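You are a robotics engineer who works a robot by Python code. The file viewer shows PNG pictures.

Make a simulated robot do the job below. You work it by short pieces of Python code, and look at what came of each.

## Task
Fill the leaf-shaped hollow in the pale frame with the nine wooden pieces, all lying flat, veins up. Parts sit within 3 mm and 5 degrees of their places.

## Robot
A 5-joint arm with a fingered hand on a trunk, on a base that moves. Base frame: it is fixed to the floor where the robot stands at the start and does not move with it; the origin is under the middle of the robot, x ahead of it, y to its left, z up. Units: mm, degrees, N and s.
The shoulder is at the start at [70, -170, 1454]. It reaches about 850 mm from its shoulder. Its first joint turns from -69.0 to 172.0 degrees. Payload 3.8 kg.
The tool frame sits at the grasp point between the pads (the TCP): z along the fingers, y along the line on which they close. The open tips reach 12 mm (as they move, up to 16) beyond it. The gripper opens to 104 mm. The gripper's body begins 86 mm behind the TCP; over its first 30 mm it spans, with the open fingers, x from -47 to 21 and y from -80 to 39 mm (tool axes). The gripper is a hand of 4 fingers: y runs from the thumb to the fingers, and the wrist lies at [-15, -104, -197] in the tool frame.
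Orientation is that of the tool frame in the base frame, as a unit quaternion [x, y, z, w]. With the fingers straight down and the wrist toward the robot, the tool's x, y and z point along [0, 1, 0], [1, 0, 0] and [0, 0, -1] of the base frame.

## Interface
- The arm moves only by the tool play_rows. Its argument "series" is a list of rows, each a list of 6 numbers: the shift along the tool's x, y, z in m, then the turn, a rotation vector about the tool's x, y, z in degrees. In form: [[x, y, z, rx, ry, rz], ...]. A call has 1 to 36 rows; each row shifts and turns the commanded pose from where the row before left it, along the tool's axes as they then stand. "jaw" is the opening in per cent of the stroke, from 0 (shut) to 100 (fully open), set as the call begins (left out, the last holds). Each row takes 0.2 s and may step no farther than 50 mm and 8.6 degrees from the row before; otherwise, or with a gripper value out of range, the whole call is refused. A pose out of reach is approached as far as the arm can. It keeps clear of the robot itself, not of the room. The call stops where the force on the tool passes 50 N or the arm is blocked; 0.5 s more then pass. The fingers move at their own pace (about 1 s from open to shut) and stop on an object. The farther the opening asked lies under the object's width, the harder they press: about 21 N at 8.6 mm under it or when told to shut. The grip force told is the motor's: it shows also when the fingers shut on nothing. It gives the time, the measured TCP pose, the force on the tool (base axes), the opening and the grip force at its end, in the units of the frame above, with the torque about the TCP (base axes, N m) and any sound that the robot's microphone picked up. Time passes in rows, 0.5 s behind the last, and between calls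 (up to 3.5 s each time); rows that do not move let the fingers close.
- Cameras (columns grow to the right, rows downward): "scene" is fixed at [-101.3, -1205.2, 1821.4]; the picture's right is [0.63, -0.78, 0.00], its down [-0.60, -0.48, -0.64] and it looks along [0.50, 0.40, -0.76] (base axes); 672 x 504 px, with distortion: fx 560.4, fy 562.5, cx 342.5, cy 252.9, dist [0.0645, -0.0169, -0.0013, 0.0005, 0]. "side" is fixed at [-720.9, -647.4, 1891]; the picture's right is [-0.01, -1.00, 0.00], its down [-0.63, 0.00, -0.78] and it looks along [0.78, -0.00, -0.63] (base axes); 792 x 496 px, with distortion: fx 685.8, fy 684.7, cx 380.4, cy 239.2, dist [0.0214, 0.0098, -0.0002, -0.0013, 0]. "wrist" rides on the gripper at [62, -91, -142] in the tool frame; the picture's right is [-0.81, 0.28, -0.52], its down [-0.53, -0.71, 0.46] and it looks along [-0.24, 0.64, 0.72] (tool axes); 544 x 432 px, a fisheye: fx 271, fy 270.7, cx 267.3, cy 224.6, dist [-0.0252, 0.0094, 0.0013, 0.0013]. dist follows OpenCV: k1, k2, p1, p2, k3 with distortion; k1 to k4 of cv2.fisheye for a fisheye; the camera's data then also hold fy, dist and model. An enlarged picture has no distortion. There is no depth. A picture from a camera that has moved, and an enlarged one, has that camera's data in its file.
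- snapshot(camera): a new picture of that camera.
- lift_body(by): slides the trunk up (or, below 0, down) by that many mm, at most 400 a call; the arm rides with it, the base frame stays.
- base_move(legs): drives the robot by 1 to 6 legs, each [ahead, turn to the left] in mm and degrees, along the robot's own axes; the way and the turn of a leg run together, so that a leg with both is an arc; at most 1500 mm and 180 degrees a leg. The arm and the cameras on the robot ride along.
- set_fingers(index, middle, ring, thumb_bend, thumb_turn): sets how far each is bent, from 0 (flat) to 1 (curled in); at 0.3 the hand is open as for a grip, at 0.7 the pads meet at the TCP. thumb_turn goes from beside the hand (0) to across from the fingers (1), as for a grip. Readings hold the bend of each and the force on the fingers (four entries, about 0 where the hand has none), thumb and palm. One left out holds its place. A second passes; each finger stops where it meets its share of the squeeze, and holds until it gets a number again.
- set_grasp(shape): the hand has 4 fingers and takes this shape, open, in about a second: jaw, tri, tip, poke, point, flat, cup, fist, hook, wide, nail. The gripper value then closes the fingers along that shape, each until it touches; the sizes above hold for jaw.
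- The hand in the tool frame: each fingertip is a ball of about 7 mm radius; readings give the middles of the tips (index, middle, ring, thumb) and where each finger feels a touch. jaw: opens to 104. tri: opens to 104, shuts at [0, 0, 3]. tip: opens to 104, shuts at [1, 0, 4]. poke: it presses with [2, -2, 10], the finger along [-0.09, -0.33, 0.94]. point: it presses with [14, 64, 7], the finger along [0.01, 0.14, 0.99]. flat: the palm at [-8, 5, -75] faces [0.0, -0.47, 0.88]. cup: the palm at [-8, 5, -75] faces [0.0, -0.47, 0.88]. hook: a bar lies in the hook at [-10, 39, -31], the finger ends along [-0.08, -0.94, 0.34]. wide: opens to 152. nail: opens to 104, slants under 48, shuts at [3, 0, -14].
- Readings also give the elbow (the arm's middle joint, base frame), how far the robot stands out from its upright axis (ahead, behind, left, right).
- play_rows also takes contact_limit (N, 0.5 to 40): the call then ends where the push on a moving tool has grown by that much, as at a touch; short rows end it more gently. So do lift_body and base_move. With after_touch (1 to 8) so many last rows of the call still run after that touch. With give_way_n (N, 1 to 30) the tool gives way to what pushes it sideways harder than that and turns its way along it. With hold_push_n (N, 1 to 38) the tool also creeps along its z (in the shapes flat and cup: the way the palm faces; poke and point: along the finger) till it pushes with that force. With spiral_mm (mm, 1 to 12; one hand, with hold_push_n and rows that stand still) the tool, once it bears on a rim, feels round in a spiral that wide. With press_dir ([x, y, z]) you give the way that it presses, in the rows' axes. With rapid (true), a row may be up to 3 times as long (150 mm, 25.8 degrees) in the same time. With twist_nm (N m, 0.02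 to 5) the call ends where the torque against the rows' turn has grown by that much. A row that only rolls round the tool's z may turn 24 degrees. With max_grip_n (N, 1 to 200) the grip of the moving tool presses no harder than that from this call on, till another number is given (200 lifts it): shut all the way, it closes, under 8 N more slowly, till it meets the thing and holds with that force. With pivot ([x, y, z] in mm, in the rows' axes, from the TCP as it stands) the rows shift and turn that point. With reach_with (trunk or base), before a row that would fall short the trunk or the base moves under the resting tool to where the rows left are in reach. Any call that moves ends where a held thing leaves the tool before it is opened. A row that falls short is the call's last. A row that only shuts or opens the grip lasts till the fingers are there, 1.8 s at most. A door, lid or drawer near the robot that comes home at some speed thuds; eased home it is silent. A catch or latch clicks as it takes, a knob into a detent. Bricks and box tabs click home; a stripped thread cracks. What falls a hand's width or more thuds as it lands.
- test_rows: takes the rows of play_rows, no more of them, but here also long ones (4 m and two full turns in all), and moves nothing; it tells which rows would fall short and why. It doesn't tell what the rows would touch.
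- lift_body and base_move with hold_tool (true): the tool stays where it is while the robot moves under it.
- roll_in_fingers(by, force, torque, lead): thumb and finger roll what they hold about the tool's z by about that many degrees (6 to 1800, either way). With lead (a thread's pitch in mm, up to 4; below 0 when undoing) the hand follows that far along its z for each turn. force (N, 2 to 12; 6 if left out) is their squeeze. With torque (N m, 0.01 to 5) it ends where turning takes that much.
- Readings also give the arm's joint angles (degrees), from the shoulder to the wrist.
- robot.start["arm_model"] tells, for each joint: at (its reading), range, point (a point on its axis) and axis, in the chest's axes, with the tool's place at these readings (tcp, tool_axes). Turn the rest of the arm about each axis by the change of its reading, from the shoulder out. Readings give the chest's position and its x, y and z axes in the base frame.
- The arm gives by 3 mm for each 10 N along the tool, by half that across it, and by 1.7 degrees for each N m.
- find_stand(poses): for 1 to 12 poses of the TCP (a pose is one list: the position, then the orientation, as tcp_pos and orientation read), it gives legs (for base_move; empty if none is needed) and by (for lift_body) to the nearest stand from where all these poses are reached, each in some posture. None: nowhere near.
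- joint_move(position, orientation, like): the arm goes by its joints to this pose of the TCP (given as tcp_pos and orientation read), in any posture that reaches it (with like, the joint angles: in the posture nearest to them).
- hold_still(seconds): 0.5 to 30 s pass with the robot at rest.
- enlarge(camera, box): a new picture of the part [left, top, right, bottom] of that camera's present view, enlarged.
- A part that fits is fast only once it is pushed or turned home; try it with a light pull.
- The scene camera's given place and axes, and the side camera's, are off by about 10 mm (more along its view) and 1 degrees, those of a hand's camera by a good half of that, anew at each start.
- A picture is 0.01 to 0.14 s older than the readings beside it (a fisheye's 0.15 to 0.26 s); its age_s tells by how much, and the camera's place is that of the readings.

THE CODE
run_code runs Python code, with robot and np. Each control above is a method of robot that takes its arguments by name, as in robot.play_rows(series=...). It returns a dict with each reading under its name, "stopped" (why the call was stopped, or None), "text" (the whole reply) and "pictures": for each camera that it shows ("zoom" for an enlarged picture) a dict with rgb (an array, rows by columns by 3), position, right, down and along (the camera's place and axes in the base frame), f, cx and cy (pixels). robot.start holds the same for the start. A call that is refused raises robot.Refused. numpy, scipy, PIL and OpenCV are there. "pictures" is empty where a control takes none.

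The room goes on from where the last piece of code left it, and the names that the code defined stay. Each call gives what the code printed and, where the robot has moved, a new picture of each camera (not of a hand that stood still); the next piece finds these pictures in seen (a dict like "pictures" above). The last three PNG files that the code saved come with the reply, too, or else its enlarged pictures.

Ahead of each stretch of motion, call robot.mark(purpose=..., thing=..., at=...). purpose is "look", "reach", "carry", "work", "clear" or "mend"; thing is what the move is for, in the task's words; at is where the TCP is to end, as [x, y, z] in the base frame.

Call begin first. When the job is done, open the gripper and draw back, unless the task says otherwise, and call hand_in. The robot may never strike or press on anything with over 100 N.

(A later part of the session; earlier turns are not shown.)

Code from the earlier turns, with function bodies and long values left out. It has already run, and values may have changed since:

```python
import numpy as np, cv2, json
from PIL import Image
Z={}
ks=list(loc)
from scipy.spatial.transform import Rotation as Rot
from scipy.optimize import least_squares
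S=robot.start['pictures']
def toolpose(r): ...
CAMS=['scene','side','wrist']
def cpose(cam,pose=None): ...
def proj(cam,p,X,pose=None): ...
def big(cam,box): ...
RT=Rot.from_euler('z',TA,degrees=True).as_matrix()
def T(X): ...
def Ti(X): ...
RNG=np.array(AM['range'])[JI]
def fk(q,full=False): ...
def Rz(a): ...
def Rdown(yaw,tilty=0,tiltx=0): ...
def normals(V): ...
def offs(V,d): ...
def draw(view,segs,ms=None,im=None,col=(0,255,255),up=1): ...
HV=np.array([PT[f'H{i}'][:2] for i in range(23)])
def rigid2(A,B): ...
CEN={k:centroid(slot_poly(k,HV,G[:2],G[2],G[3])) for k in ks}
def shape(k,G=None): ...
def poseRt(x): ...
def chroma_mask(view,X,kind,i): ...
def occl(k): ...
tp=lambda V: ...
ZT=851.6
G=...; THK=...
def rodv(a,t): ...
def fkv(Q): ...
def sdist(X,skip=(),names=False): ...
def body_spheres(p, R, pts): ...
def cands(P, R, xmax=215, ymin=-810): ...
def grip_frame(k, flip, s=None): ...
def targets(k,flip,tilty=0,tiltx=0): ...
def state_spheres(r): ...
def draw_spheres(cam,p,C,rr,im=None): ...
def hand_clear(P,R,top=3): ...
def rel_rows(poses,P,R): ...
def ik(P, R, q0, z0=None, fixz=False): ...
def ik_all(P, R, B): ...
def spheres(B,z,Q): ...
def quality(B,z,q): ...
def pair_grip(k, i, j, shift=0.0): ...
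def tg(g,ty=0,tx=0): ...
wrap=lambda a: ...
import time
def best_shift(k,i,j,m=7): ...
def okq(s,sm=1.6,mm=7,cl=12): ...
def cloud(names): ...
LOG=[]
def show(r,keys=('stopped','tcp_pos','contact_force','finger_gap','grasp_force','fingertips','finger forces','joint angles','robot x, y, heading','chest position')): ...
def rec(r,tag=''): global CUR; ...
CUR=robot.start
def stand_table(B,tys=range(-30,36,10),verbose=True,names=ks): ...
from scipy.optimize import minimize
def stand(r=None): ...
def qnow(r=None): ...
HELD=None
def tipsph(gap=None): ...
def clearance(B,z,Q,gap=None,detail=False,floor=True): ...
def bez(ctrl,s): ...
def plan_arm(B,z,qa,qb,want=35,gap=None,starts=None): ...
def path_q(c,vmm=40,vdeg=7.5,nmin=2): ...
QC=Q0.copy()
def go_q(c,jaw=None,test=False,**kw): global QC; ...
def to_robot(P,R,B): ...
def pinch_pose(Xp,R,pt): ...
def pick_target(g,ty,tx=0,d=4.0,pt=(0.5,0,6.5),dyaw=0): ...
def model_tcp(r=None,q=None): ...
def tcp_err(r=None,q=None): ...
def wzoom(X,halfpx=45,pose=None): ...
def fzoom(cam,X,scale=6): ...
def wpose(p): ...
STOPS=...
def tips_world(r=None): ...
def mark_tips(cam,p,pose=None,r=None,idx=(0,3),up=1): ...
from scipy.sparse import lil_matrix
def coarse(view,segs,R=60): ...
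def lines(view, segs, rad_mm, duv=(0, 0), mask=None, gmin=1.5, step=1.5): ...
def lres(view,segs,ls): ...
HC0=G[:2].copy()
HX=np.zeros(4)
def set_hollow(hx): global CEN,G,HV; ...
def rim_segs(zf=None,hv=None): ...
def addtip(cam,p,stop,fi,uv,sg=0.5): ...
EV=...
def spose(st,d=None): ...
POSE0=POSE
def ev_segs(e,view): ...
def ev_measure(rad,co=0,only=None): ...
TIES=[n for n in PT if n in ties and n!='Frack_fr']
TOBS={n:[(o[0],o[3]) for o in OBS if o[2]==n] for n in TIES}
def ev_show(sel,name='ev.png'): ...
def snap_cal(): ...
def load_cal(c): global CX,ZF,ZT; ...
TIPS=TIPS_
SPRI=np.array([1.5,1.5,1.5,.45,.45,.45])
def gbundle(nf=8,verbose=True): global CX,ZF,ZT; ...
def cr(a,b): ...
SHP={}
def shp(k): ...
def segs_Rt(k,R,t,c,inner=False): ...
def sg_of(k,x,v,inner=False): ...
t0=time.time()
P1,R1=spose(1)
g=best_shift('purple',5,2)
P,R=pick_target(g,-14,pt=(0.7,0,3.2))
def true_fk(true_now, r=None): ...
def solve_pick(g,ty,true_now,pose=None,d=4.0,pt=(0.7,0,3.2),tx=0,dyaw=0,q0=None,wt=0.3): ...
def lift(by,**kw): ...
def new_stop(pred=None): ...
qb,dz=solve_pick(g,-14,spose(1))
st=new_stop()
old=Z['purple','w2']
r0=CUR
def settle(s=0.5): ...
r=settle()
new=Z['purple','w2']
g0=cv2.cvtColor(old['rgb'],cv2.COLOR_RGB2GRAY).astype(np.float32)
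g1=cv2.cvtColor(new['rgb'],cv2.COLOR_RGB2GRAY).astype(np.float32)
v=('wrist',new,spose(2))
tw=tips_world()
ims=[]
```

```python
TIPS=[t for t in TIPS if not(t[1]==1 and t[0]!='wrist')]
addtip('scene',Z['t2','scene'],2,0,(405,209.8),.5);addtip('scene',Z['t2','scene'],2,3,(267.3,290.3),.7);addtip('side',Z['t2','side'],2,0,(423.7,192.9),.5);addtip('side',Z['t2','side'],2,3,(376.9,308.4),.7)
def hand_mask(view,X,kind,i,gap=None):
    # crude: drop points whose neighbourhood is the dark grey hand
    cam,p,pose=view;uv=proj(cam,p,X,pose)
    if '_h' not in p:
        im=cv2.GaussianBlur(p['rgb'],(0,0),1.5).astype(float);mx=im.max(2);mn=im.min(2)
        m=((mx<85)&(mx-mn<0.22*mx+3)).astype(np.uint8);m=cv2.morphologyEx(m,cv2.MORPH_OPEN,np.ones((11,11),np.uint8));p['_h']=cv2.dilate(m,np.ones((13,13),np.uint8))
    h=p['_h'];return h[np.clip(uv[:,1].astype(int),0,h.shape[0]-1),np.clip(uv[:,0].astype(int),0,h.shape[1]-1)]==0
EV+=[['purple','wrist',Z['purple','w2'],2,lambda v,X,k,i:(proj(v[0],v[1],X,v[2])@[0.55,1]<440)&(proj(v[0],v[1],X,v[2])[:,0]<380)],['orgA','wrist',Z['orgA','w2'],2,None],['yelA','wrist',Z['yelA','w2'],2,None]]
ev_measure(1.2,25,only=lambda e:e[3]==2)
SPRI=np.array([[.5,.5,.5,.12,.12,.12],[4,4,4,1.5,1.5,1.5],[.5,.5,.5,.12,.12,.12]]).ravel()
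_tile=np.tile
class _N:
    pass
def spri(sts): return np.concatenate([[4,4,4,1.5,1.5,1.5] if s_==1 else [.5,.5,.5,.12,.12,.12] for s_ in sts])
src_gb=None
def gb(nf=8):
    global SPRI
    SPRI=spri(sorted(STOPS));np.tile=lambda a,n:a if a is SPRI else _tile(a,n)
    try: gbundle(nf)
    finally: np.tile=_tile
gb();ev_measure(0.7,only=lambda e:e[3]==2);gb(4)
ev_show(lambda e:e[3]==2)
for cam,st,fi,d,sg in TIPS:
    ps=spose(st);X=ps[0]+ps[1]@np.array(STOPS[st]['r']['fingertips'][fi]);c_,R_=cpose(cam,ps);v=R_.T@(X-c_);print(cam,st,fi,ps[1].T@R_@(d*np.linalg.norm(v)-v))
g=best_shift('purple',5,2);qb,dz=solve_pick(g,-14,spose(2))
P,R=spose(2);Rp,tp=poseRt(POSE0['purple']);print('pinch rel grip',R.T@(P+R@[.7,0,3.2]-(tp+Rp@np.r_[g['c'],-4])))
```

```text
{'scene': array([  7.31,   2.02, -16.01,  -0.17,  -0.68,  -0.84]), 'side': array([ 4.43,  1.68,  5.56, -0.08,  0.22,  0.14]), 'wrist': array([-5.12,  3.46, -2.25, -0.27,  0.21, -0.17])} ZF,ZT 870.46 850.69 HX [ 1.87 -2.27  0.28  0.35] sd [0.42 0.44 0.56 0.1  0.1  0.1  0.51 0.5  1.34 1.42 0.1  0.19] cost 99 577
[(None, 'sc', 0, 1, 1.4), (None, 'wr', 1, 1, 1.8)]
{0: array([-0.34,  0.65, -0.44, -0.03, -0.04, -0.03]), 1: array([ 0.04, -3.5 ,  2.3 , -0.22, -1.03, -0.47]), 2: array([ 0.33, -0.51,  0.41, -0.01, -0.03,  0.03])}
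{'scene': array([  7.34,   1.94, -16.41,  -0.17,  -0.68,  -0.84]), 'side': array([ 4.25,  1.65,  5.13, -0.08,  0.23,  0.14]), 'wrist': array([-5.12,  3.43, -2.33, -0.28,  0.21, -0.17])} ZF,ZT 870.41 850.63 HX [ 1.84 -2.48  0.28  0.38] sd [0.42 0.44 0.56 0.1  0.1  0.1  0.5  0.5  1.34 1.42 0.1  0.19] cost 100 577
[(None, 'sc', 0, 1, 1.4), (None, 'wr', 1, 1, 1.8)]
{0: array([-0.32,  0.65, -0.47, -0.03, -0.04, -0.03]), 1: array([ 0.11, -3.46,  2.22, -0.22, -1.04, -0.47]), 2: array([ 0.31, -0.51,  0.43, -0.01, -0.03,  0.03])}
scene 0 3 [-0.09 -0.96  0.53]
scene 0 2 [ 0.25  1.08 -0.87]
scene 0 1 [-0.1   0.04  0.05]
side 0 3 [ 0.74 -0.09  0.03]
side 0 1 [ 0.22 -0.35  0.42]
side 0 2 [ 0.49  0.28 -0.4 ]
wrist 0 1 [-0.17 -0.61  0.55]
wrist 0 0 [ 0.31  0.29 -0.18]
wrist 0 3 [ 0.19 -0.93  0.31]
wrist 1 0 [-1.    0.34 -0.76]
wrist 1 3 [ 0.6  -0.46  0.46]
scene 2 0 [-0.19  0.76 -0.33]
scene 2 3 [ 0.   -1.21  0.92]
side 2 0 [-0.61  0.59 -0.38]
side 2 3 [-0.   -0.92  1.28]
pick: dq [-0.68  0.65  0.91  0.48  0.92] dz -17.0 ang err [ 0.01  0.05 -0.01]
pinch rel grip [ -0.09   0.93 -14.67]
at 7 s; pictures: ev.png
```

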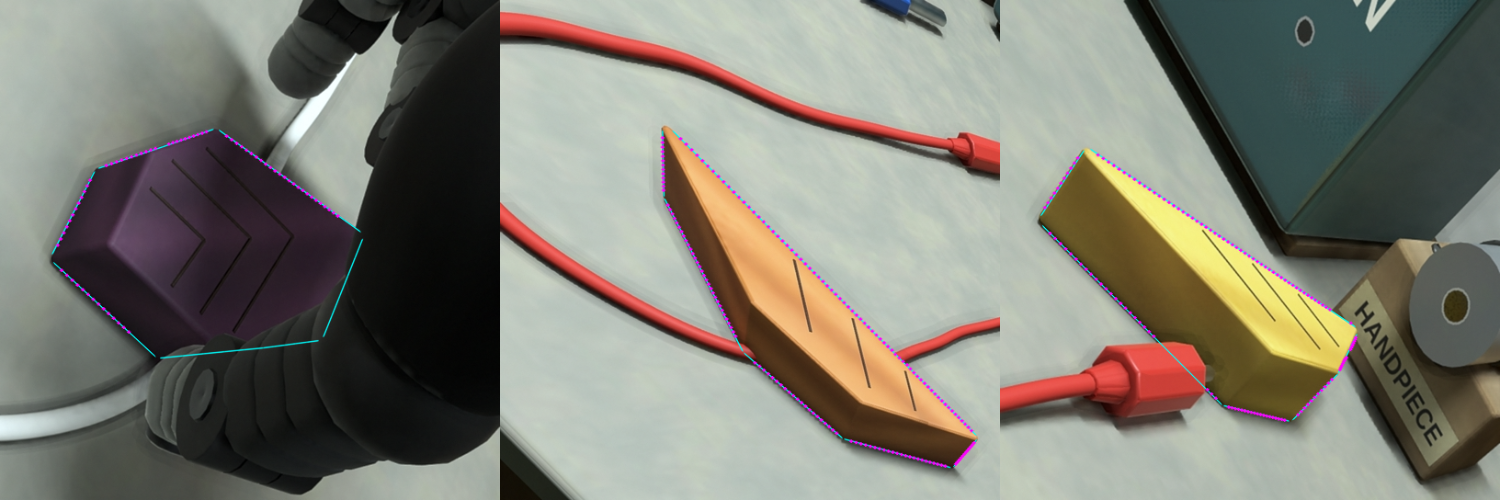

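```python
go_q([QC,qb]);lift(dz)
def grip(jaw,**kw):
    r=rec(robot.play_rows(series=[[0]*6],jaw=float(jaw),**kw),'grip');LOG[-1][1]['QC']=QC.copy();show(r,('stopped','contact_force','finger_gap','grasp_force','fingertips','finger forces'));return r
r=grip(0,max_grip_n=8);print(r['text'])
def look_hand(name,X=None,half=62):
    tw=tips_world();X=tw[[0,3]].mean(0) if X is None else X
    V={'wrist':wzoom(X,half),'scene':fzoom('scene',X),'side':fzoom('side',X)}
    for c_ in V: Z[name,c_]=V[c_]
    return V
settle();V=look_hand('g1')
Image.fromarray(np.hstack([V['wrist']['rgb'][:498],V['scene']['rgb'][:498],V['side']['rgb'][:498,150:650]])).save('t.png');show(CUR)
```

```text
rows 2 q-qc [ 0.02  0.05 -0.11 -0.08 -0.11]
lift -17.0 stopped None tcp [510.6, -293.0, 867.5] F [0.0, -0.1, 0.8] chest z 1312.2 q-qc [ 0.12  0.05 -0.01 -0.38 -0.11]
{'stopped': None, 'contact_force': [-0.9, -0.4, -0.5], 'finger_gap': 33.8, 'grasp_force': 8.2, 'fingertips': [[0.9, 22.7, 3.4], [-9.1, -2.8, -53.1], [-26.1, -7.2, -59.3], [0.1, -25.6, 3.2]], 'finger forces': [8.1, 0.0, 0.1, 0.0, 8.1, 0.1]}
clock: 10.5
tcp_pos: [511.8, -294.4, 868.5]
orientation: [0.732, 0.671, -0.092, 0.081]
contact_force: [-0.9, -0.4, -0.5]
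mean force: [0.06, -0.03, 0.33]
torque: [-0.05, -0.04, 0.01]
finger_gap: 33.8
grasp_force: 8.2
shape: tip
bend: [0.58, 0.96, 0.98, 0.56, 1.0]
finger forces: [8.1, 0.0, 0.1, 0.0, 8.1, 0.1]
fingertips: [[0.9, 22.7, 3.4], [-9.1, -2.8, -53.1], [-26.1, -7.2, -59.3], [0.1, -25.6, 3.2]]
touch: [[0.4, 17.9, 4.2], -, -, [0.1, -20.0, 2.9]]
joint angles: [6.4, 16.2, 0.0, 104.5, 0.0, -75.2, 3.7]
elbow: [133.7, -262.0, 991.5]
joints allow a turn about the tool's z of: [0.0, 0.0]
trunk travel left (down, up): [-764.0, 176.0]
robot x, y, heading: [-1.4, 1.0, 0.0]
stands out: [561.0, 272.0, 309.0, 328.0]
chest position: [-0.2, -0.1, 1312.3]
chest axes: [[1.0, 0.0, 0.0], [0.0, 1.0, 0.0002], [0.0, -0.0002, 1.0]]
{'stopped': None, 'tcp_pos': [511.8, -294.5, 868.4], 'contact_force': [-0.4, -0.3, -0.2], 'finger_gap': 33.2, 'grasp_force': 8.1, 'fingertips': [[0.2, 23.5, 3.6], [-9.4, -3.0, -56.3], [-25.1, -5.9, -64.0], [0.1, -25.6, 3.2]], 'finger forces': [7.7, 0.0, 0.0, 0.0, 7.8, 0.1], 'joint angles': [6.4, 16.2, 0.0, 104.5, 0.0, -75.2, 3.7], 'robot x, y, heading': [-1.4, 1.0, 0.0], 'chest position': [-0.1, -0.1, 1312.3]}
at 11 s; pictures: scene, wrist, side, t.png
```

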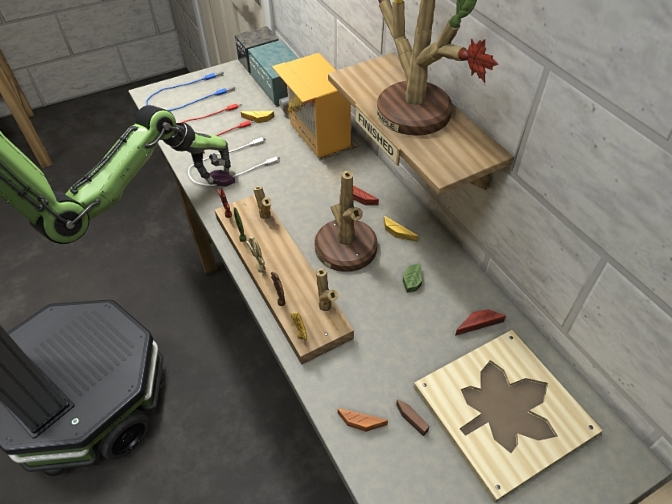

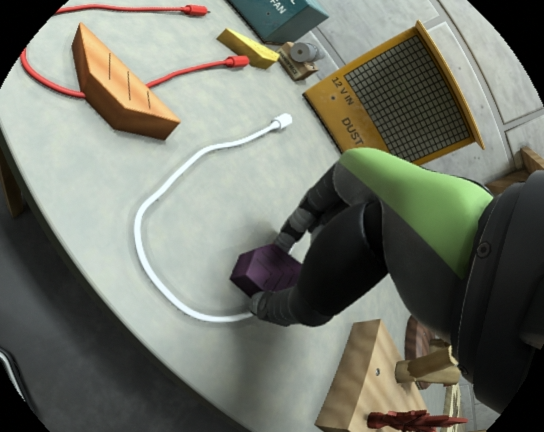

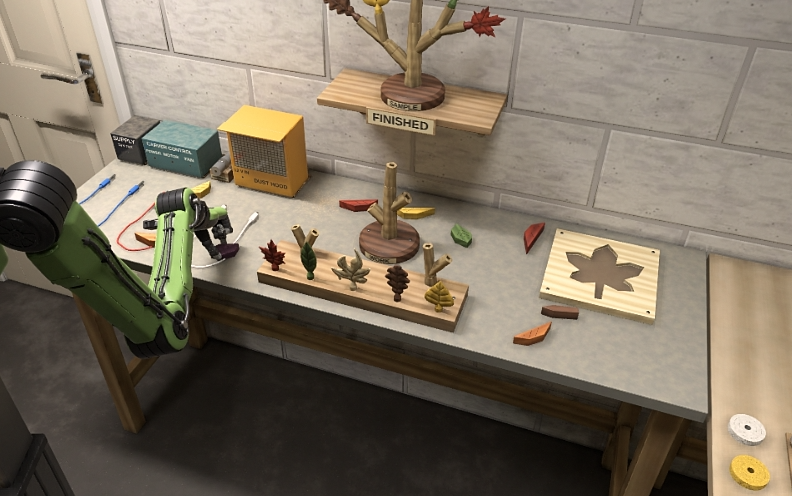

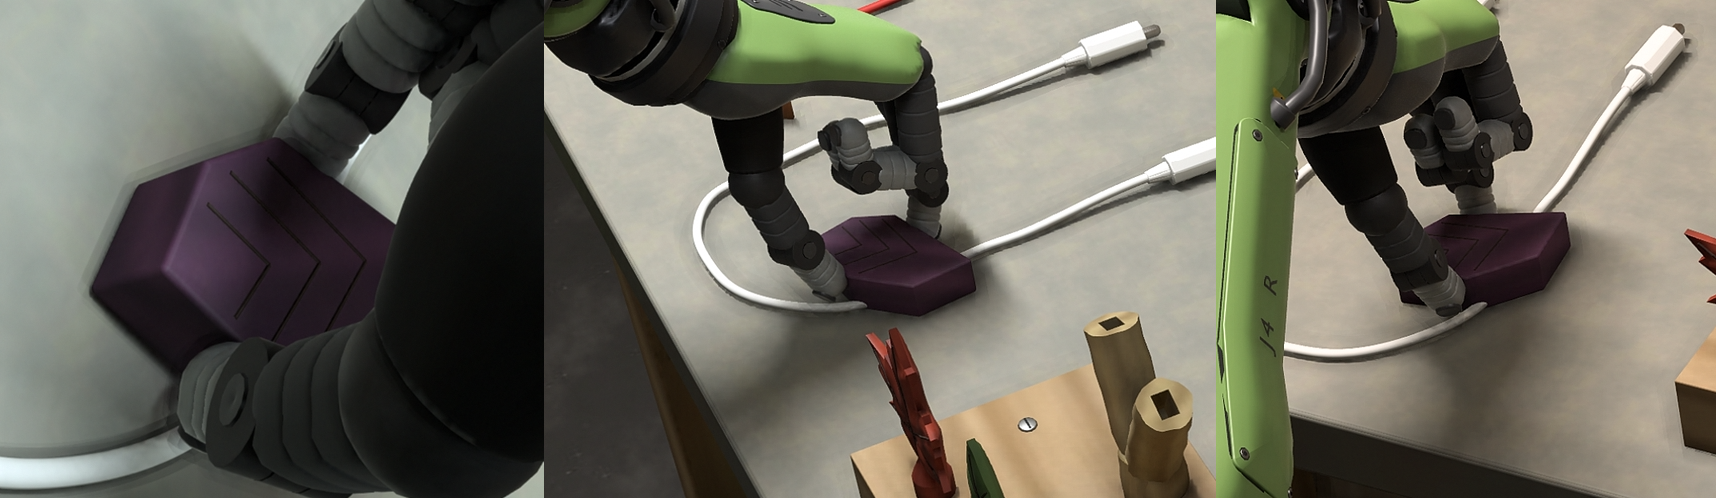

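```python
def drive(B,legs,n=12):
    out=[np.array(B,float)]
    for a,t in legs:
        x,y,h=out[-1];s=np.linspace(0,1,n+1)[1:];ang=np.radians(t)*s;ch=a*s*np.sinc(ang/2/np.pi);hh=np.radians(h)+ang/2
        out+=list(np.c_[x+ch*np.cos(hh),y+ch*np.sin(hh),h+t*s])
    return np.array(out)
XMAX=250
def plan_base(Ba,Bb,hr=(-20,130),verbose=True):
    Bb=np.array(Bb,float);best=[];rng=np.random.default_rng(1);d=Bb[:2]-Ba[:2];xm=max(XMAX,Ba[0],Bb[0])+5
    def cost(x): l=x.reshape(-1,2);return np.hypot(l[:,0],l[:,1]*5).sum()+0.15*abs(l[:,0]).sum()+0.75*abs(l[:,1]).sum()
    def ineq(x): p=drive(Ba,x.reshape(-1,2),5);return np.r_[xm-p[:,0],p[:,0]+80,p[:,1]+800,(p[:,2]-hr[0])*5,(hr[1]-p[:,2])*5]
    def eq(x): return (drive(Ba,x.reshape(-1,2),1)[-1]-Bb)*[1,1,5]
    for nl in(2,3):
        for tr in range(14):
            x0=np.c_[rng.normal(0,np.linalg.norm(d)/2+20,nl),rng.normal(0,40,nl)].ravel();sc=np.tile([100,20.],nl)
            o=minimize(lambda u:cost(u*sc)/100,x0/sc,constraints=[{'type':'eq','fun':lambda u:eq(u*sc)/100},{'type':'ineq','fun':lambda u:ineq(u*sc)/100}],method='SLSQP',options={'maxiter':80})
            x=o.x*sc
            if abs(eq(x)).max()<0.5 and ineq(x).min()>-1:
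                l=x.reshape(-1,2);best.append((cost(x)+50*nl+60*(l[:-1,0]*l[1:,0]<0).sum(),l))
    best.sort(key=lambda b:b[0]);l=np.array([r for r in best[0][1] if np.hypot(r[0],5*r[1])>2])
    if verbose: print('legs',np.round(l,1).tolist(),'cost',round(best[0][0]))
    return l
def plan_carry(path,z,qa,qb,want=45,gap=None):
    if clearance(path,z,np.tile(qa,(len(path),1)),gap).min()>=want: print('carry: arm may stay');return qa
    pa,pb=fk(qa)[0],fk(qb)[0]
    def res(q):
        p,R=fk(q);return np.r_[np.maximum(want+5-clearance(path,z,np.tile(q,(len(path),1)),gap),0)*2,(q-(0.6*qa+0.4*qb))*[.6,.6,.5,.3,.3],(p-pa)*0.06,(p-pb)*0.05,np.maximum(0,6-np.minimum(q-RNG[:,0],RNG[:,1]-q))*10,max(0,380-np.hypot(*p[:2]))]
    os_=[least_squares(res,q0,x_scale=10,max_nfev=40) for q0 in(qa,qb,(qa+qb)/2+[-20,10,25,0,0],np.array([-35,45,125,-50,60.]))];o=min(os_,key=lambda o:o.cost)
    print('carry q',o.x,'tcp',fk(o.x)[0]+[0,0,z],'tool z',fk(o.x)[1][:,2],clearance(path,z,np.tile(o.x,(len(path),1)),gap,True));return o.x
def set_held(k,inh):
    global HELD,INH,HK
    HK=k;INH=inh
    if k is None: HELD=None;return
    V=shape(k);V=np.vstack([offs(V,-3),[[0,0]]]);X=np.c_[V,np.full(len(V),-THK[k]/2)]@inh[1].T+inh[0];HELD=np.c_[X,np.full(len(X),THK[k]/2+1)]
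def place_pose(k,inh,h=0,off=(0,0,0)):
    # tool pose (base frame) that puts the held piece h above its seat
    Rp=Rz(off[2]);tp=np.r_[CEN[k]+off[:2],ZF-8+THK[k]+h];R=Rp@inh[1].T;return tp-R@inh[0],R
def Tpose(P,R): return T(P),RT.T@R
P,R=toolpose(CUR);Rp,tp=poseRt(POSE0['purple']);set_held('purple',(R.T@(tp-P),R.T@Rp))
B,z=stand()
for Bp in [(200,-700,30),(220,-700,33),(230,-720,35),(200,-680,25),(220,-650,32),(230,-680,38)]:
    print(ik_all(*Tpose(*place_pose('purple',INH,3)),Bp));stand_table(Bp,tys=range(10,36,5),names=['green'])
```

```text
[[ 200.   -700.     30.   1383.72   -7.61   35.73   98.36  -71.54   44.31   43.46    1.4    16.8   144.17]]
   green 0 pick [] place [(10, 0.8), (15, 0.8), (20, 0.9), (25, 0.9), (30, 0.9), (35, 1.0)]
[[ 220.   -700.     33.   1396.49  -14.82   38.84  100.75  -69.96   51.97   43.25    1.21   15.43  144.17]]
   green 0 pick [35] place [(10, 0.8), (15, 0.8), (20, 0.8), (25, 0.8), (30, 0.8), (35, 0.9)]
[[ 230.   -720.     35.   1381.91  -17.25   40.12  106.08  -74.64   55.51   37.92    1.21   14.59  144.17]]
   green 0 pick [] place [(10, 0.9), (15, 0.8), (20, 0.8), (25, 0.8), (30, 0.8), (35, 0.8)]
[[ 200.   -680.     25.   1370.59   -3.3    32.95   98.47  -72.39   37.01   42.61    1.61   18.58  144.17]]
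   green 0 pick [] place [(10, 0.8), (15, 0.9), (20, 0.9), (25, 1.0), (30, 1.0), (35, 1.1)]
[[ 220.   -650.     32.   1442.58  -16.16   39.17   89.42  -56.99   52.08   49.84    1.13   17.03  144.17]]
   green 0 pick [25, 30, 35] place [(10, 0.8), (15, 0.8), (20, 0.8), (25, 0.9), (30, 0.9), (35, 1.0)]
[[ 230.   -680.     38.   1432.23  -24.     43.35   95.9   -61.29   63.36   42.      1.02   15.31  144.17]]
   green 0 pick [20, 25, 30, 35] place [(10, 0.9), (15, 0.8), (20, 0.8), (25, 0.8), (30, 0.8), (35, 0.8)]
at 11 s; pictures: none, as the robot has not moved
```

```python
def fl(v): return [round(float(a),1) for a in v]
Bp=np.array([225,-685,36.]);s=ik_all(*Tpose(*place_pose('purple',INH,3)),Bp)[0];print(s);qpl=s[4:9]
robot.mark(purpose='carry',thing='purple piece',at=fl(place_pose('purple',INH,3)[0]))
lift(1472-z);show(settle())
def fit_piece(k,x0,views,rads=(2.0,1.0,0.6),masks=None,free=range(6),co=0,inner=True,prior=None,verbose=True):
    x=np.array(x0,float);free=list(free);masks=masks or [None]*len(views);x00=x.copy()
    for it,rad in enumerate(rads):
        L=[lines(v,sg_of(k,x,v,inner and rad<1.1),rad,coarse(v,sg_of(k,x,v),co) if co and it==0 else np.zeros(2),m) for v,m in zip(views,masks)]
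        def f(u):
            y=x.copy();y[free]=u;return np.concatenate([lres(v,sg_of(k,y,v,True),l)/(0.1 if v[0]=='wrist' else 0.13) for v,l in zip(views,L)]+[(y-x00)[free]/(np.array([5,5,5,5,3,3]) if prior is None else np.array(prior))[free]])
        s=least_squares(f,x[free],loss='cauchy',f_scale=2.5 if rad<1.5 else 6);x[free]=s.x
    sd=np.sqrt(np.diag(np.linalg.inv(s.jac.T@s.jac)))
    if verbose: print(k,'pose',x,'sd',sd,'n',[len(l) for l in L],'med',np.median(abs(s.fun)).round(2),'max',abs(s.fun).max().round(1))
    return x,L
def Rt2x(R,t):
    zz=R[:,2];ax=np.cross([0,0,1],zz);n=np.linalg.norm(ax);rv=ax/n*np.arcsin(min(n,1)) if n>1e-9 else ax;R2=Rot.from_rotvec(-rv).as_matrix()@R
    return np.r_[t,np.degrees(np.arctan2(R2[1,0],R2[0,0])),np.degrees(rv[:2])]
def held_x(pose=None):
    P,R=pose or toolpose(CUR);return Rt2x(R@INH[1],P+R@INH[0])
def show_fit(k,x,views,L,name='t.png',extra=None,size=544):
    ims=[]
    for j,(v,l) in enumerate(zip(views,L)):
        im=draw(v,sg_of(k,x,v),l)
        for sg,ls in (extra[j] if extra else []): im=draw(v,sg,ls,im=im,col=(255,255,0))
        h,w=im.shape[:2];o=np.zeros((size,min(w,600),3),np.uint8);c0=max(0,(w-600)//2);o[:min(h,size)]=im[:size,c0:c0+600];ims.append(o)
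    Image.fromarray(np.hstack(ims)).save(name)
x=held_x();pose=toolpose(CUR);V=look_hand('h1',x[:3]);views=[(c_,V[c_],pose) for c_ in V]
x1,L=fit_piece('purple',x,views,masks=[hand_mask]*3);print(x1-x);show_fit('purple',x1,views,L)
x2,L2=fit_piece('purple',x1,views[:1],masks=[hand_mask],rads=(1,.6));x3,L3=fit_piece('purple',x1,views[1:],masks=[hand_mask]*2,rads=(1,.6))
```

```text
[ 225.   -685.     36.   1423.94  -20.27   41.5    96.57  -63.46   58.69   45.73    1.06   15.31  144.17]
lift 159.7 stopped None tcp [512.2, -294.7, 1027.4] F [-0.5, 0.5, 0.3] chest z 1471.4 q-qc [ 0.12  0.05 -0.11 -0.28 -0.11]
{'stopped': None, 'tcp_pos': [512.0, -295.3, 1027.6], 'contact_force': [-0.7, 0.3, 0.4], 'finger_gap': 33.2, 'grasp_force': 7.5, 'fingertips': [[0.2, 23.5, 3.6], [-9.2, -2.4, -58.5], [-25.0, -4.2, -66.3], [0.1, -25.6, 3.2]], 'finger forces': [7.5, 0.0, 0.1, 0.0, 7.6, 0.0], 'joint angles': [6.5, 16.2, 0.0, 104.5, 0.0, -75.3, 3.7], 'robot x, y, heading': [-1.4, 1.0, 0.0], 'chest position': [-0.6, 0.2, 1471.4]}
purple pose [ 511.75 -301.76 1028.32   25.13    0.95    0.57] sd [0.12 0.09 0.1  0.32 0.26 0.32] n [4, 6, 7] med 0.45 max 3.8
[-2.03 -0.12  0.71  0.94  0.95  0.57]
purple pose [ 512.28 -302.17 1028.52   24.82    0.68   -0.11] sd [0.92 0.98 1.68 0.44 0.84 0.98] n [6] med 0.18 max 1.1
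purple pose [ 511.79 -301.48 1028.15   24.27    0.11    0.28] sd [0.27 0.21 0.26 0.5  0.38 0.36] n [6, 7] med 0.51 max 2.2
at 14 s; pictures: scene, wrist, side, t.png
```

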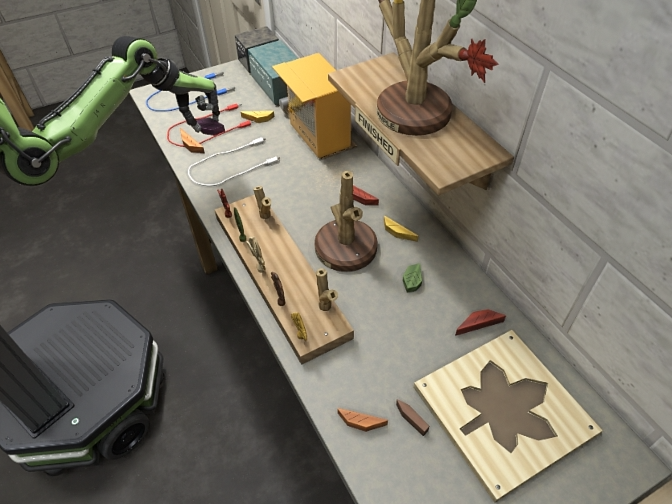

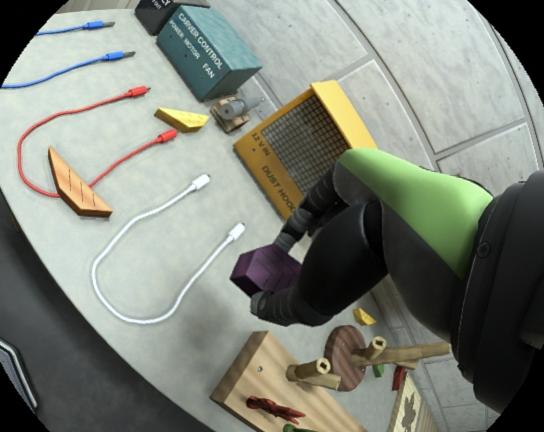

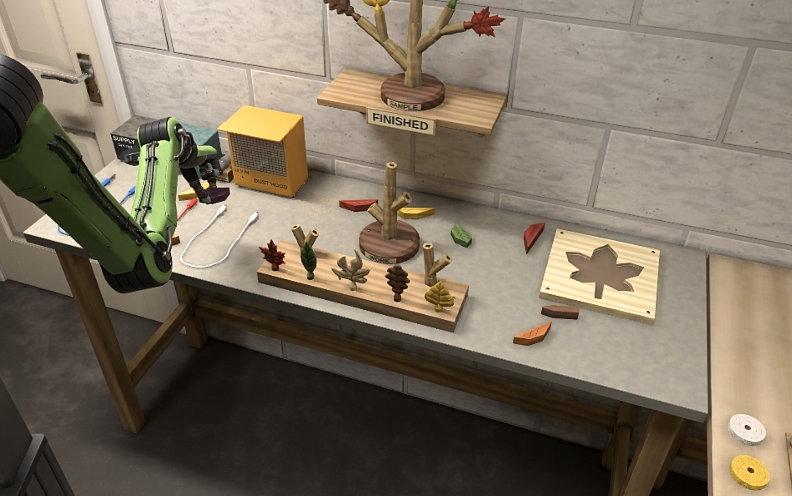

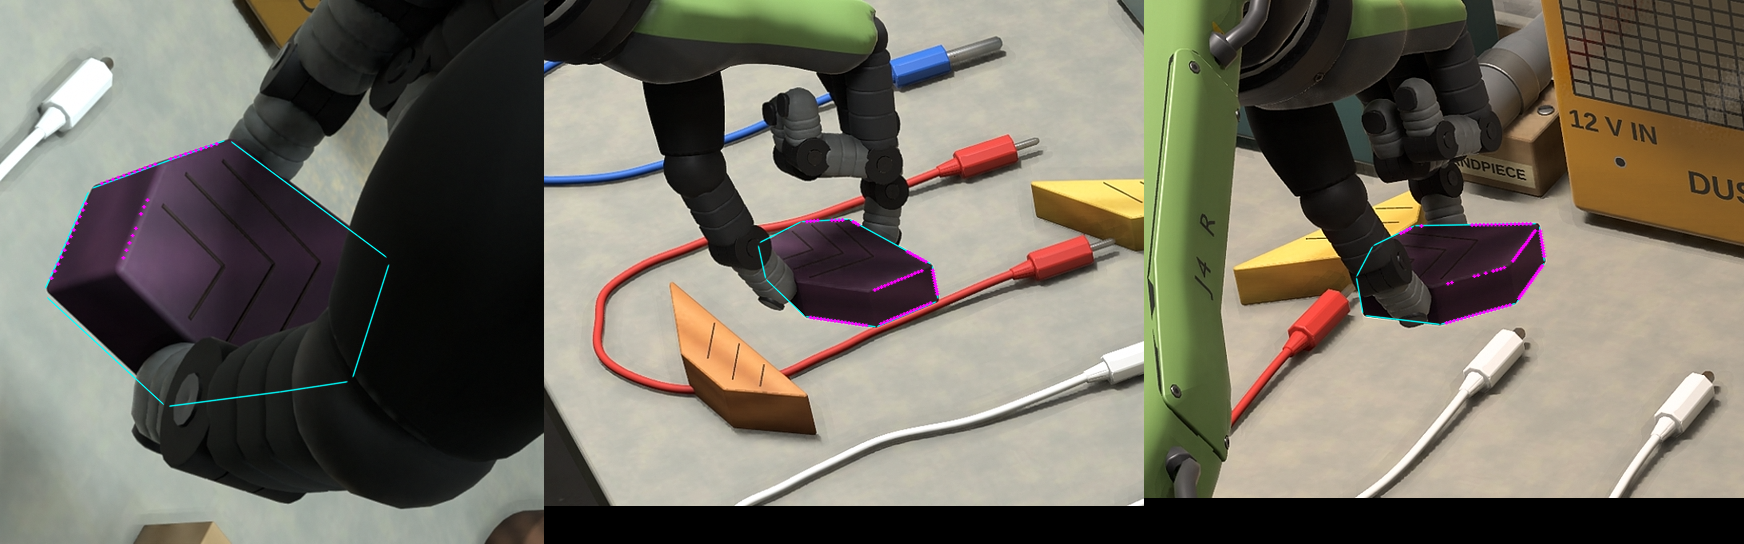

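```python
P,R=pose;Rp,tp=poseRt(x1);set_held('purple',(R.T@(tp-P),R.T@Rp));print(INH[0])
B,z=stand();legs=plan_base(B,Bp);path=drive(B,legs,10);print(path[::5])
qc=plan_carry(path,z,QC,qpl)
c1=plan_arm(B,z,QC,qc);c2=plan_arm(Bp,z,qc,qpl);go_q(c1,test=True)
```

```text
[-6.44  0.31  0.87]
legs [[-0.0, 90.1], [-670.0, -0.0], [-68.1, -75.3]] cost 1888
[[  -0.63   -0.03   21.19]
 [  -0.63   -0.03   66.25]
 [  -0.63   -0.03  111.3 ]
 [ 121.09 -312.15  111.3 ]
 [ 242.81 -624.28  111.3 ]
 [ 244.26 -657.68   73.65]
 [ 225.   -685.     36.  ]]
carry q [ -9.45  21.94 137.74 -75.26  23.4 ] tcp [ 446.01 -246.17 1139.88] tool z [ 0.3  -0.1  -0.95] [(50, 'shelf', 30, 30), (50, 'trunk', 30, 27), (62, 'sign', 30, 29)]
arm path: clearance [(103, 'leaves', 31, 0), (128, 'b3', 30, 0), (156, 'rack', 31, 0)] len 139 short -68
arm path: clearance [(42, 'frame', 30, 59), (48, 'shelf', 13, 12), (60, 'sample', 13, 10)] len 342 short -7
6 every row is in reach
fingertips at the last pose, as now bent (base frame): [[469.0, -251.0, 1144.0], [425.0, -249.0, 1196.0], [418.0, -264.0, 1203.0], [423.0, -243.0, 1130.0]]
at 14 s; pictures: scene, wrist, side
```

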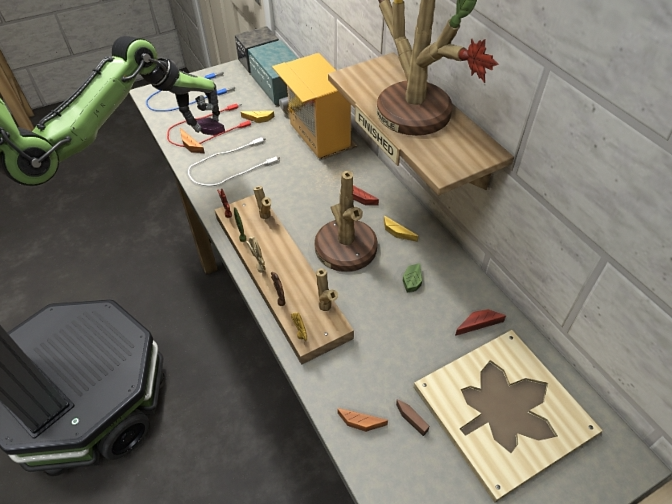

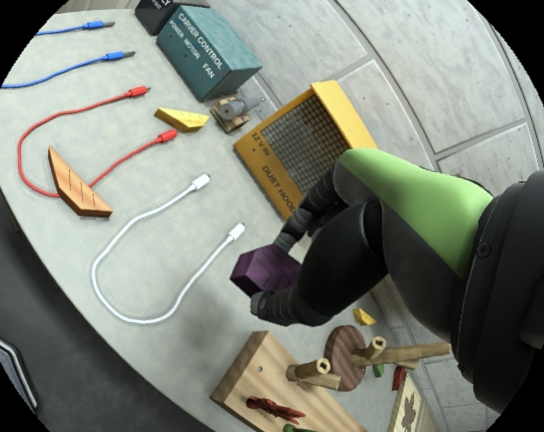

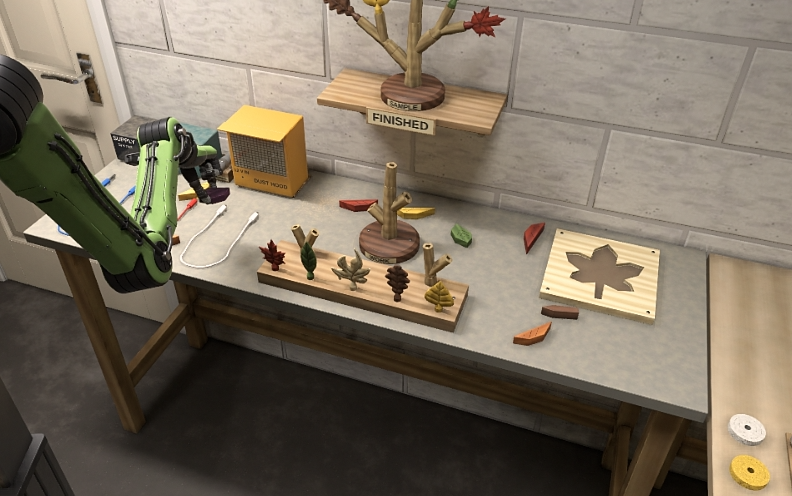

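```python
go_q(c1)
def base(legs,**kw):
    r=rec(robot.base_move(legs=[[float(a),float(t)] for a,t in legs],**kw),'base');LOG[-1][1]['QC']=QC.copy()
    print('base: stopped',r['stopped'],'stand',*stand(),'gap',r['finger_gap'],'clock',r['clock'],'q-qc',qnow()-QC);return r
r=base(legs);print(r['text'])
```

```text
rows 6 q-qc [ 0.05 -0.14  0.26 -0.24 -0.  ]
base: stopped None stand [ 236.61 -689.39   37.67] 1471.6 gap 31.9 clock 26.5 q-qc [ 0.15 -0.24  0.26 -0.44 -0.2 ]
clock: 26.5
tcp_pos: [468.8, -837.6, 1140.6]
orientation: [0.656, 0.738, 0.104, 0.122]
contact_force: [0.4, -0.3, -0.5]
torque: [-0.02, 0.01, -0.01]
finger_gap: 31.9
grasp_force: 8.2
shape: tip
bend: [0.58, 1.0, 1.0, 0.57, 1.0]
finger forces: [7.3, 0.0, 0.1, 0.1, 7.4, 0.1]
fingertips: [[-0.2, 23.1, 4.2], [-9.2, -2.4, -58.5], [-25.0, -4.2, -66.3], [0.2, -24.9, 3.2]]
touch: [[-1.6, 18.4, 4.1], -, -, [-0.1, -20.5, 3.6]]
joint angles: [-9.3, 21.7, 0.0, 138.0, 0.0, -75.7, 23.2]
elbow: [102.2, -998.1, 1154.8]
trunk travel left (down, up): [-924.0, 16.0]
robot x, y, heading: [-24.5, -728.5, 16.5]
stands out: [484.0, 272.0, 309.0, 361.0]
chest position: [-28.6, -728.3, 1471.6]
chest axes: [[0.959, 0.2836, -0.0003], [-0.2836, 0.959, 0.0], [0.0003, 0.0001, 1.0]]
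at 27 s; pictures: scene, wrist, side
```

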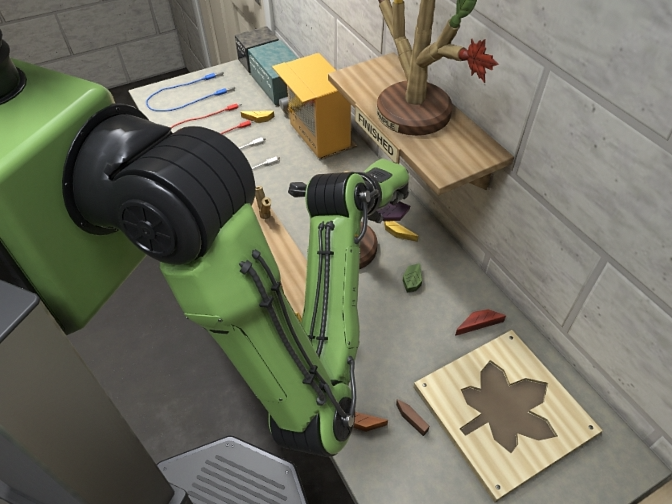

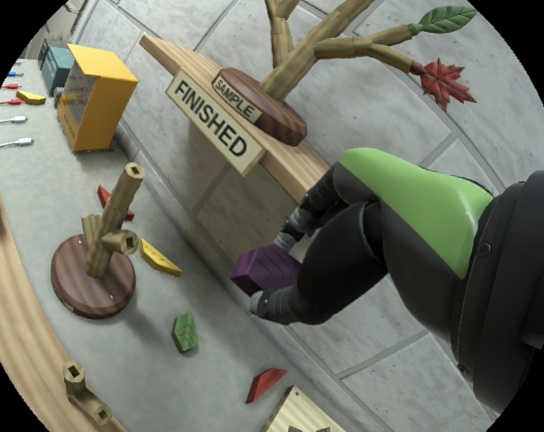

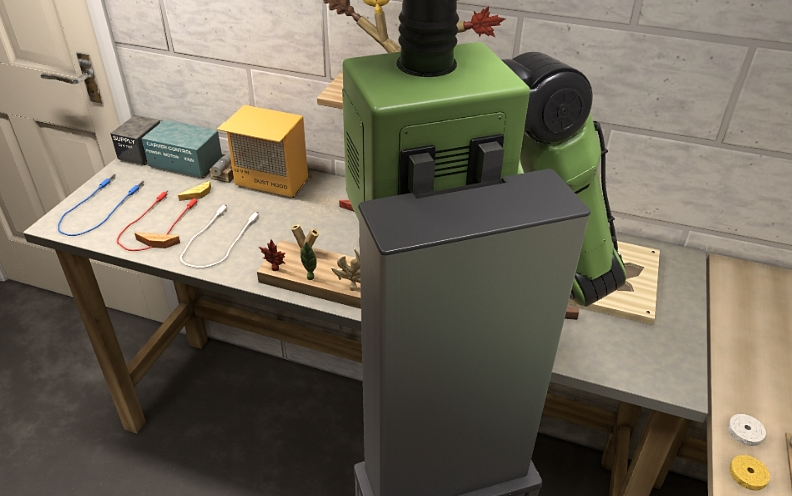

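```python
PRGB={}
def chroma(im): im=im.astype(float)+4;return im/im.sum(-1,keepdims=True)
def piece_mask(k):
    hue={'purple':(290,30,.14),'green':(105,35,.2),'redA':(5,16,.35),'redB':(5,16,.35),'yelA':(48,14,.45),'yelB':(48,14,.45),'orgA':(24,12,.4),'orgB':(24,12,.4),'stem':(15,22,.2)}[k]
    def m(view,X,kind,i):
        cam,p,pose=view
        if '_m'+k not in p:
            hsv=cv2.cvtColor(cv2.GaussianBlur(p['rgb'],(0,0),1.5).astype(np.float32)/255,cv2.COLOR_RGB2HSV)
            ok=((abs(wrap(hsv[...,0]-hue[0]))<hue[1])&(hsv[...,1]>hue[2])).astype(np.uint8);ok=cv2.morphologyEx(ok,cv2.MORPH_OPEN,np.ones((3,3),np.uint8))
            p['_m'+k]=cv2.distanceTransform(1-ok,cv2.DIST_L2,3)
        d=p['_m'+k];uv=proj(cam,p,X,pose);ppm=p['f']/np.linalg.norm(X.mean(0)-cpose(cam,pose)[0])
        return d[np.clip(uv[:,1].astype(int),0,d.shape[0]-1),np.clip(uv[:,0].astype(int),0,d.shape[1]-1)]<MTOL*ppm+2
    return m
MTOL=1.2
x=held_x();pose=toolpose(CUR);V=look_hand('h2',x[:3]);views=[(c_,V[c_],pose) for c_ in('wrist','scene')]
x1,L=fit_piece('purple',x,views,masks=[piece_mask('purple')]*2);print(x1-x);show_fit('purple',x1,views,L)
P,R=pose;Rp,tp=poseRt(x1);old=INH;set_held('purple',(R.T@(tp-P),R.T@Rp));print(INH[0],np.degrees(Rot.from_matrix(INH[1]@old[1].T).as_rotvec()))
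B,z=stand();s=ik_all(*Tpose(*place_pose('purple',INH,3)),B);print(s)
```

```text
purple pose [ 470.84 -844.19 1140.45   38.85   14.91  -16.36] sd [0.56 0.14 0.38 0.36 0.4  0.51] n [7, 2] med 0.35 max 1.1
[ 0.77 -0.22  0.29 -0.48  0.27 -0.46]
[-6.76  1.1   0.84] [-0.36  0.2   0.57]
[[ 236.61 -689.39   37.67 1409.66  -24.12   44.07  101.38  -67.51   63.32   41.88    1.     14.09  141.11]]
at 27 s; pictures: t.png
```

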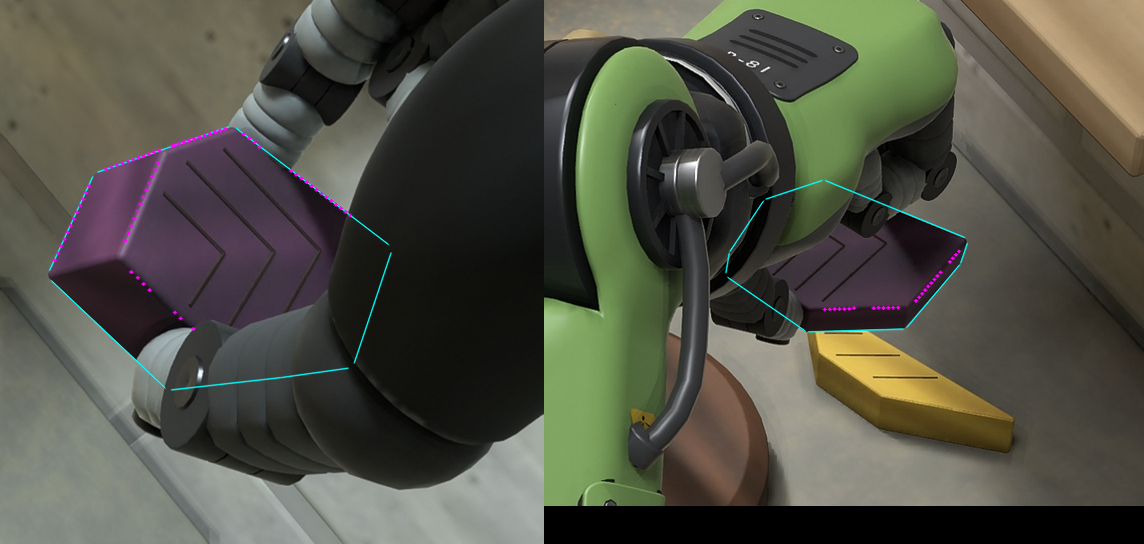

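```python
c2=plan_arm(B,z,QC,s[0,4:9]);go_q(c2);show(settle())
st=new_stop(np.zeros(6));pose=toolpose(CUR)
uv=proj('wrist',S['wrist'],np.c_[HV,np.full(23,ZF)],pose);print(uv.min(0),uv.max(0))
Z['rim3','wrist']=wzoom(np.r_[G[:2],ZF],110);Z['rim3b','wrist']=wzoom(np.r_[CEN['purple'],ZF],55)
ims=[draw(('wrist',Z[n,'wrist'],pose),rim_segs()) for n in('rim3','rim3b')]
Z['rim3','scene']=fzoom('scene',np.r_[G[:2],ZF+20],5);v=('scene',Z['rim3','scene'],None);im=draw(v,rim_segs()+sg_of('purple',held_x(),v));ims.append(np.pad(im,((0,38),(0,0),(0,0))))
Image.fromarray(np.hstack(ims)).save('t.png')
```

```text
arm path: clearance [(39, 'shelf', 13, 13), (52, 'sample', 13, 10), (56, 'frame', 31, 59)] len 341 short -4
rows 11 q-qc [ 0.22 -0.07  0.32 -0.49 -0.12]
{'stopped': None, 'tcp_pos': [407.2, -1107.9, 945.7], 'contact_force': [0.1, 0.4, -0.6], 'finger_gap': 32.2, 'grasp_force': 7.9, 'fingertips': [[-0.2, 23.1, 4.2], [-9.2, -2.4, -58.5], [-25.0, -4.2, -66.3], [0.6, -25.4, 2.7]], 'finger forces': [7.6, 0.1, 0.1, 0.1, 7.4, 0.0], 'joint angles': [-24.0, 44.1, 0.0, 101.6, 0.0, -67.9, 63.2], 'robot x, y, heading': [-24.5, -728.5, 16.5], 'chest position': [-29.0, -728.8, 1471.6]}
[183.67 194.17] [308.59 367.07]
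at 30 s; pictures: scene, wrist, side, t.png
```

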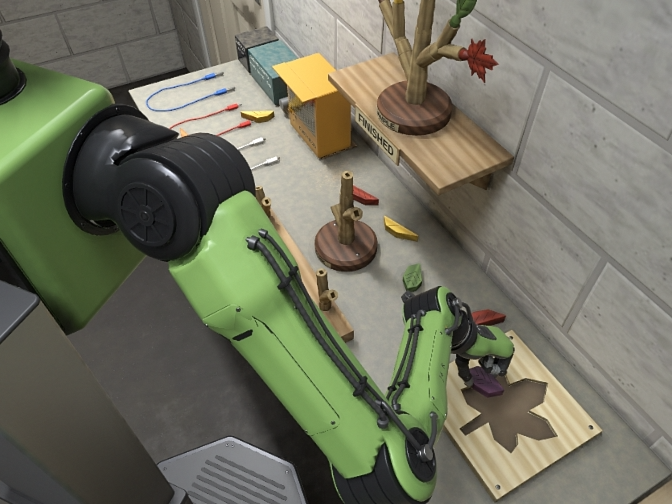

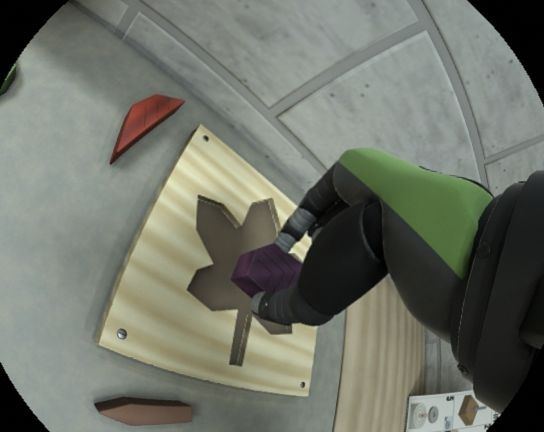

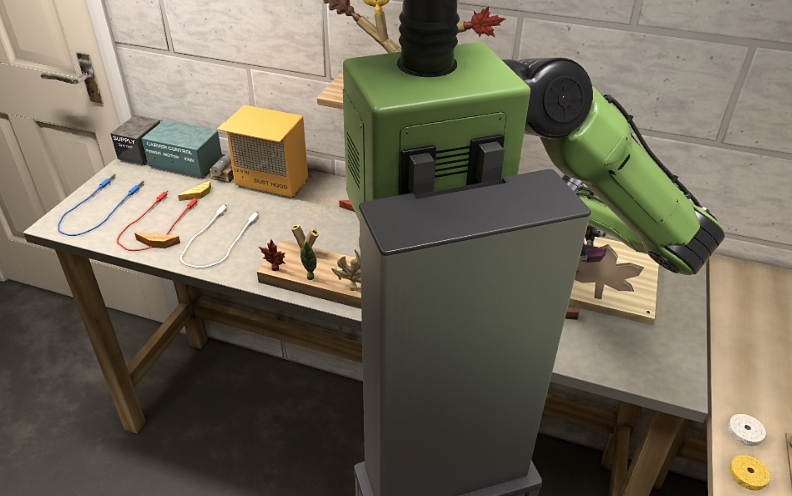

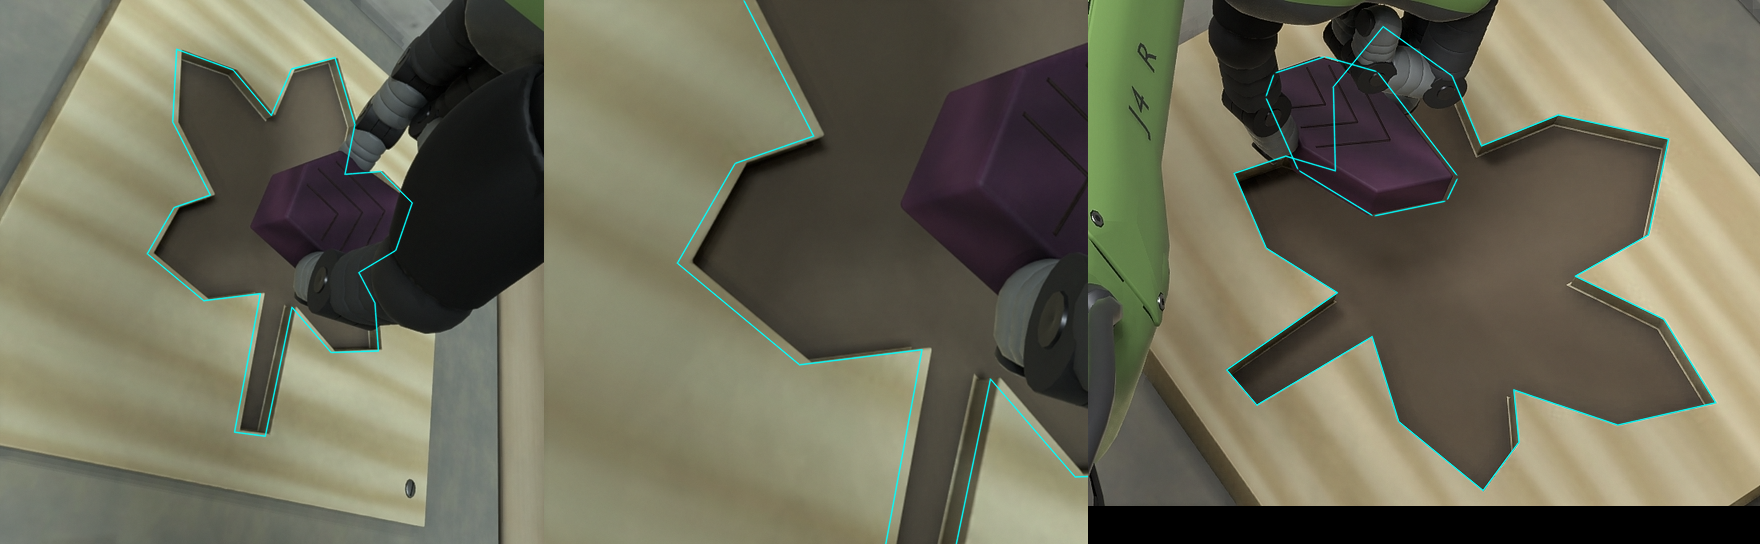

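```python
def rim_mask(view,X,kind,i):
    # keep points that have the pale frame just outside
    cam,p,pose=view
    if '_pale' not in p:
        hsv=cv2.cvtColor(cv2.GaussianBlur(p['rgb'],(0,0),1.0).astype(np.float32)/255,cv2.COLOR_RGB2HSV);p['_pale']=(abs(hsv[...,0]-48)<20)&(hsv[...,1]>0.13)&(hsv[...,1]<0.56)&(hsv[...,2]>0.3)
    m=p['_pale'];N=normals(HV)[i];uv=proj(cam,p,X+np.r_[N,0]*RTOL,pose)
    return m[np.clip(uv[:,1].astype(int),0,m.shape[0]-1),np.clip(uv[:,0].astype(int),0,m.shape[1]-1)]
RTOL=3.0
for k in['redB','stem']: Z[k,'w3']=wzoom(POSE0[k][:3],60)
EV+=[['rim','wrist',Z['rim3','wrist'],st,rim_mask],['rim','wrist',Z['rim3b','wrist'],st,rim_mask],['redB','wrist',Z['redB','w3'],st,None],['stem','wrist',Z['stem','w3'],st,None]]
ev_measure(1.5,25,only=lambda e:e[3]==st);gb(6);RTOL=1.5;ev_measure(0.6,only=lambda e:e[3]==st);gb(4)
ev_show(lambda e:e[3]==st)
```

```text
{'scene': array([  7.34,   1.94, -16.45,  -0.17,  -0.68,  -0.84]), 'side': array([ 4.25,  1.65,  5.09, -0.08,  0.23,  0.14]), 'wrist': array([-5.12,  3.44, -2.39, -0.29,  0.21, -0.17])} ZF,ZT 870.37 850.64 HX [ 1.88 -2.49  0.28  0.38] sd [0.36 0.35 0.38 0.08 0.08 0.07 0.44 0.44 0.55 0.55 0.05 0.09] cost 157 655
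[('rim', 'wr', 3, 16, 1.4), ('rim', 'wr', 3, 8, 1.3), ('redB', 'wr', 3, 6, 1.4), (None, 'sc', 0, 1, 1.4), (None, 'wr', 1, 1, 1.8), (None, 'si', 2, 1, 1.2)]
{0: array([-0.28,  0.63, -0.48, -0.04, -0.05, -0.03]), 1: array([ 0.15, -3.49,  2.21, -0.23, -1.04, -0.47]), 2: array([ 0.34, -0.53,  0.46, -0.02, -0.03,  0.03]), 3: array([-0.21,  2.32, -0.21, -0.01,  0.01, -0.07])}
{'scene': array([  8.59,   1.95, -20.77,  -0.19,  -0.69,  -0.86]), 'side': array([ 5.47,  1.68,  0.38, -0.07,  0.21,  0.12]), 'wrist': array([-5.43,  3.43, -3.08, -0.27,  0.27, -0.2 ])} ZF,ZT 870.17 850.47 HX [ 2.12 -5.    0.31  0.71] sd [0.36 0.35 0.38 0.08 0.08 0.07 0.44 0.44 0.55 0.55 0.05 0.09] cost 120 661
[(None, 'sc', 0, 1, 1.5), (None, 'wr', 1, 1, 1.7), (None, 'sc', 2, 1, 1.3), (None, 'si', 2, 1, 1.3)]
{0: array([-0.44,  0.16, -0.31,  0.01, -0.03, -0.02]), 1: array([ 0.31, -3.33,  2.48, -0.16, -1.02, -0.45]), 2: array([ 0.48, -0.3 ,  0.36,  0.02, -0.01,  0.03]), 3: array([-0.04,  0.32, -0.1 , -0.1 , -0.02, -0.02])}
at 30 s; pictures: ev.png
```

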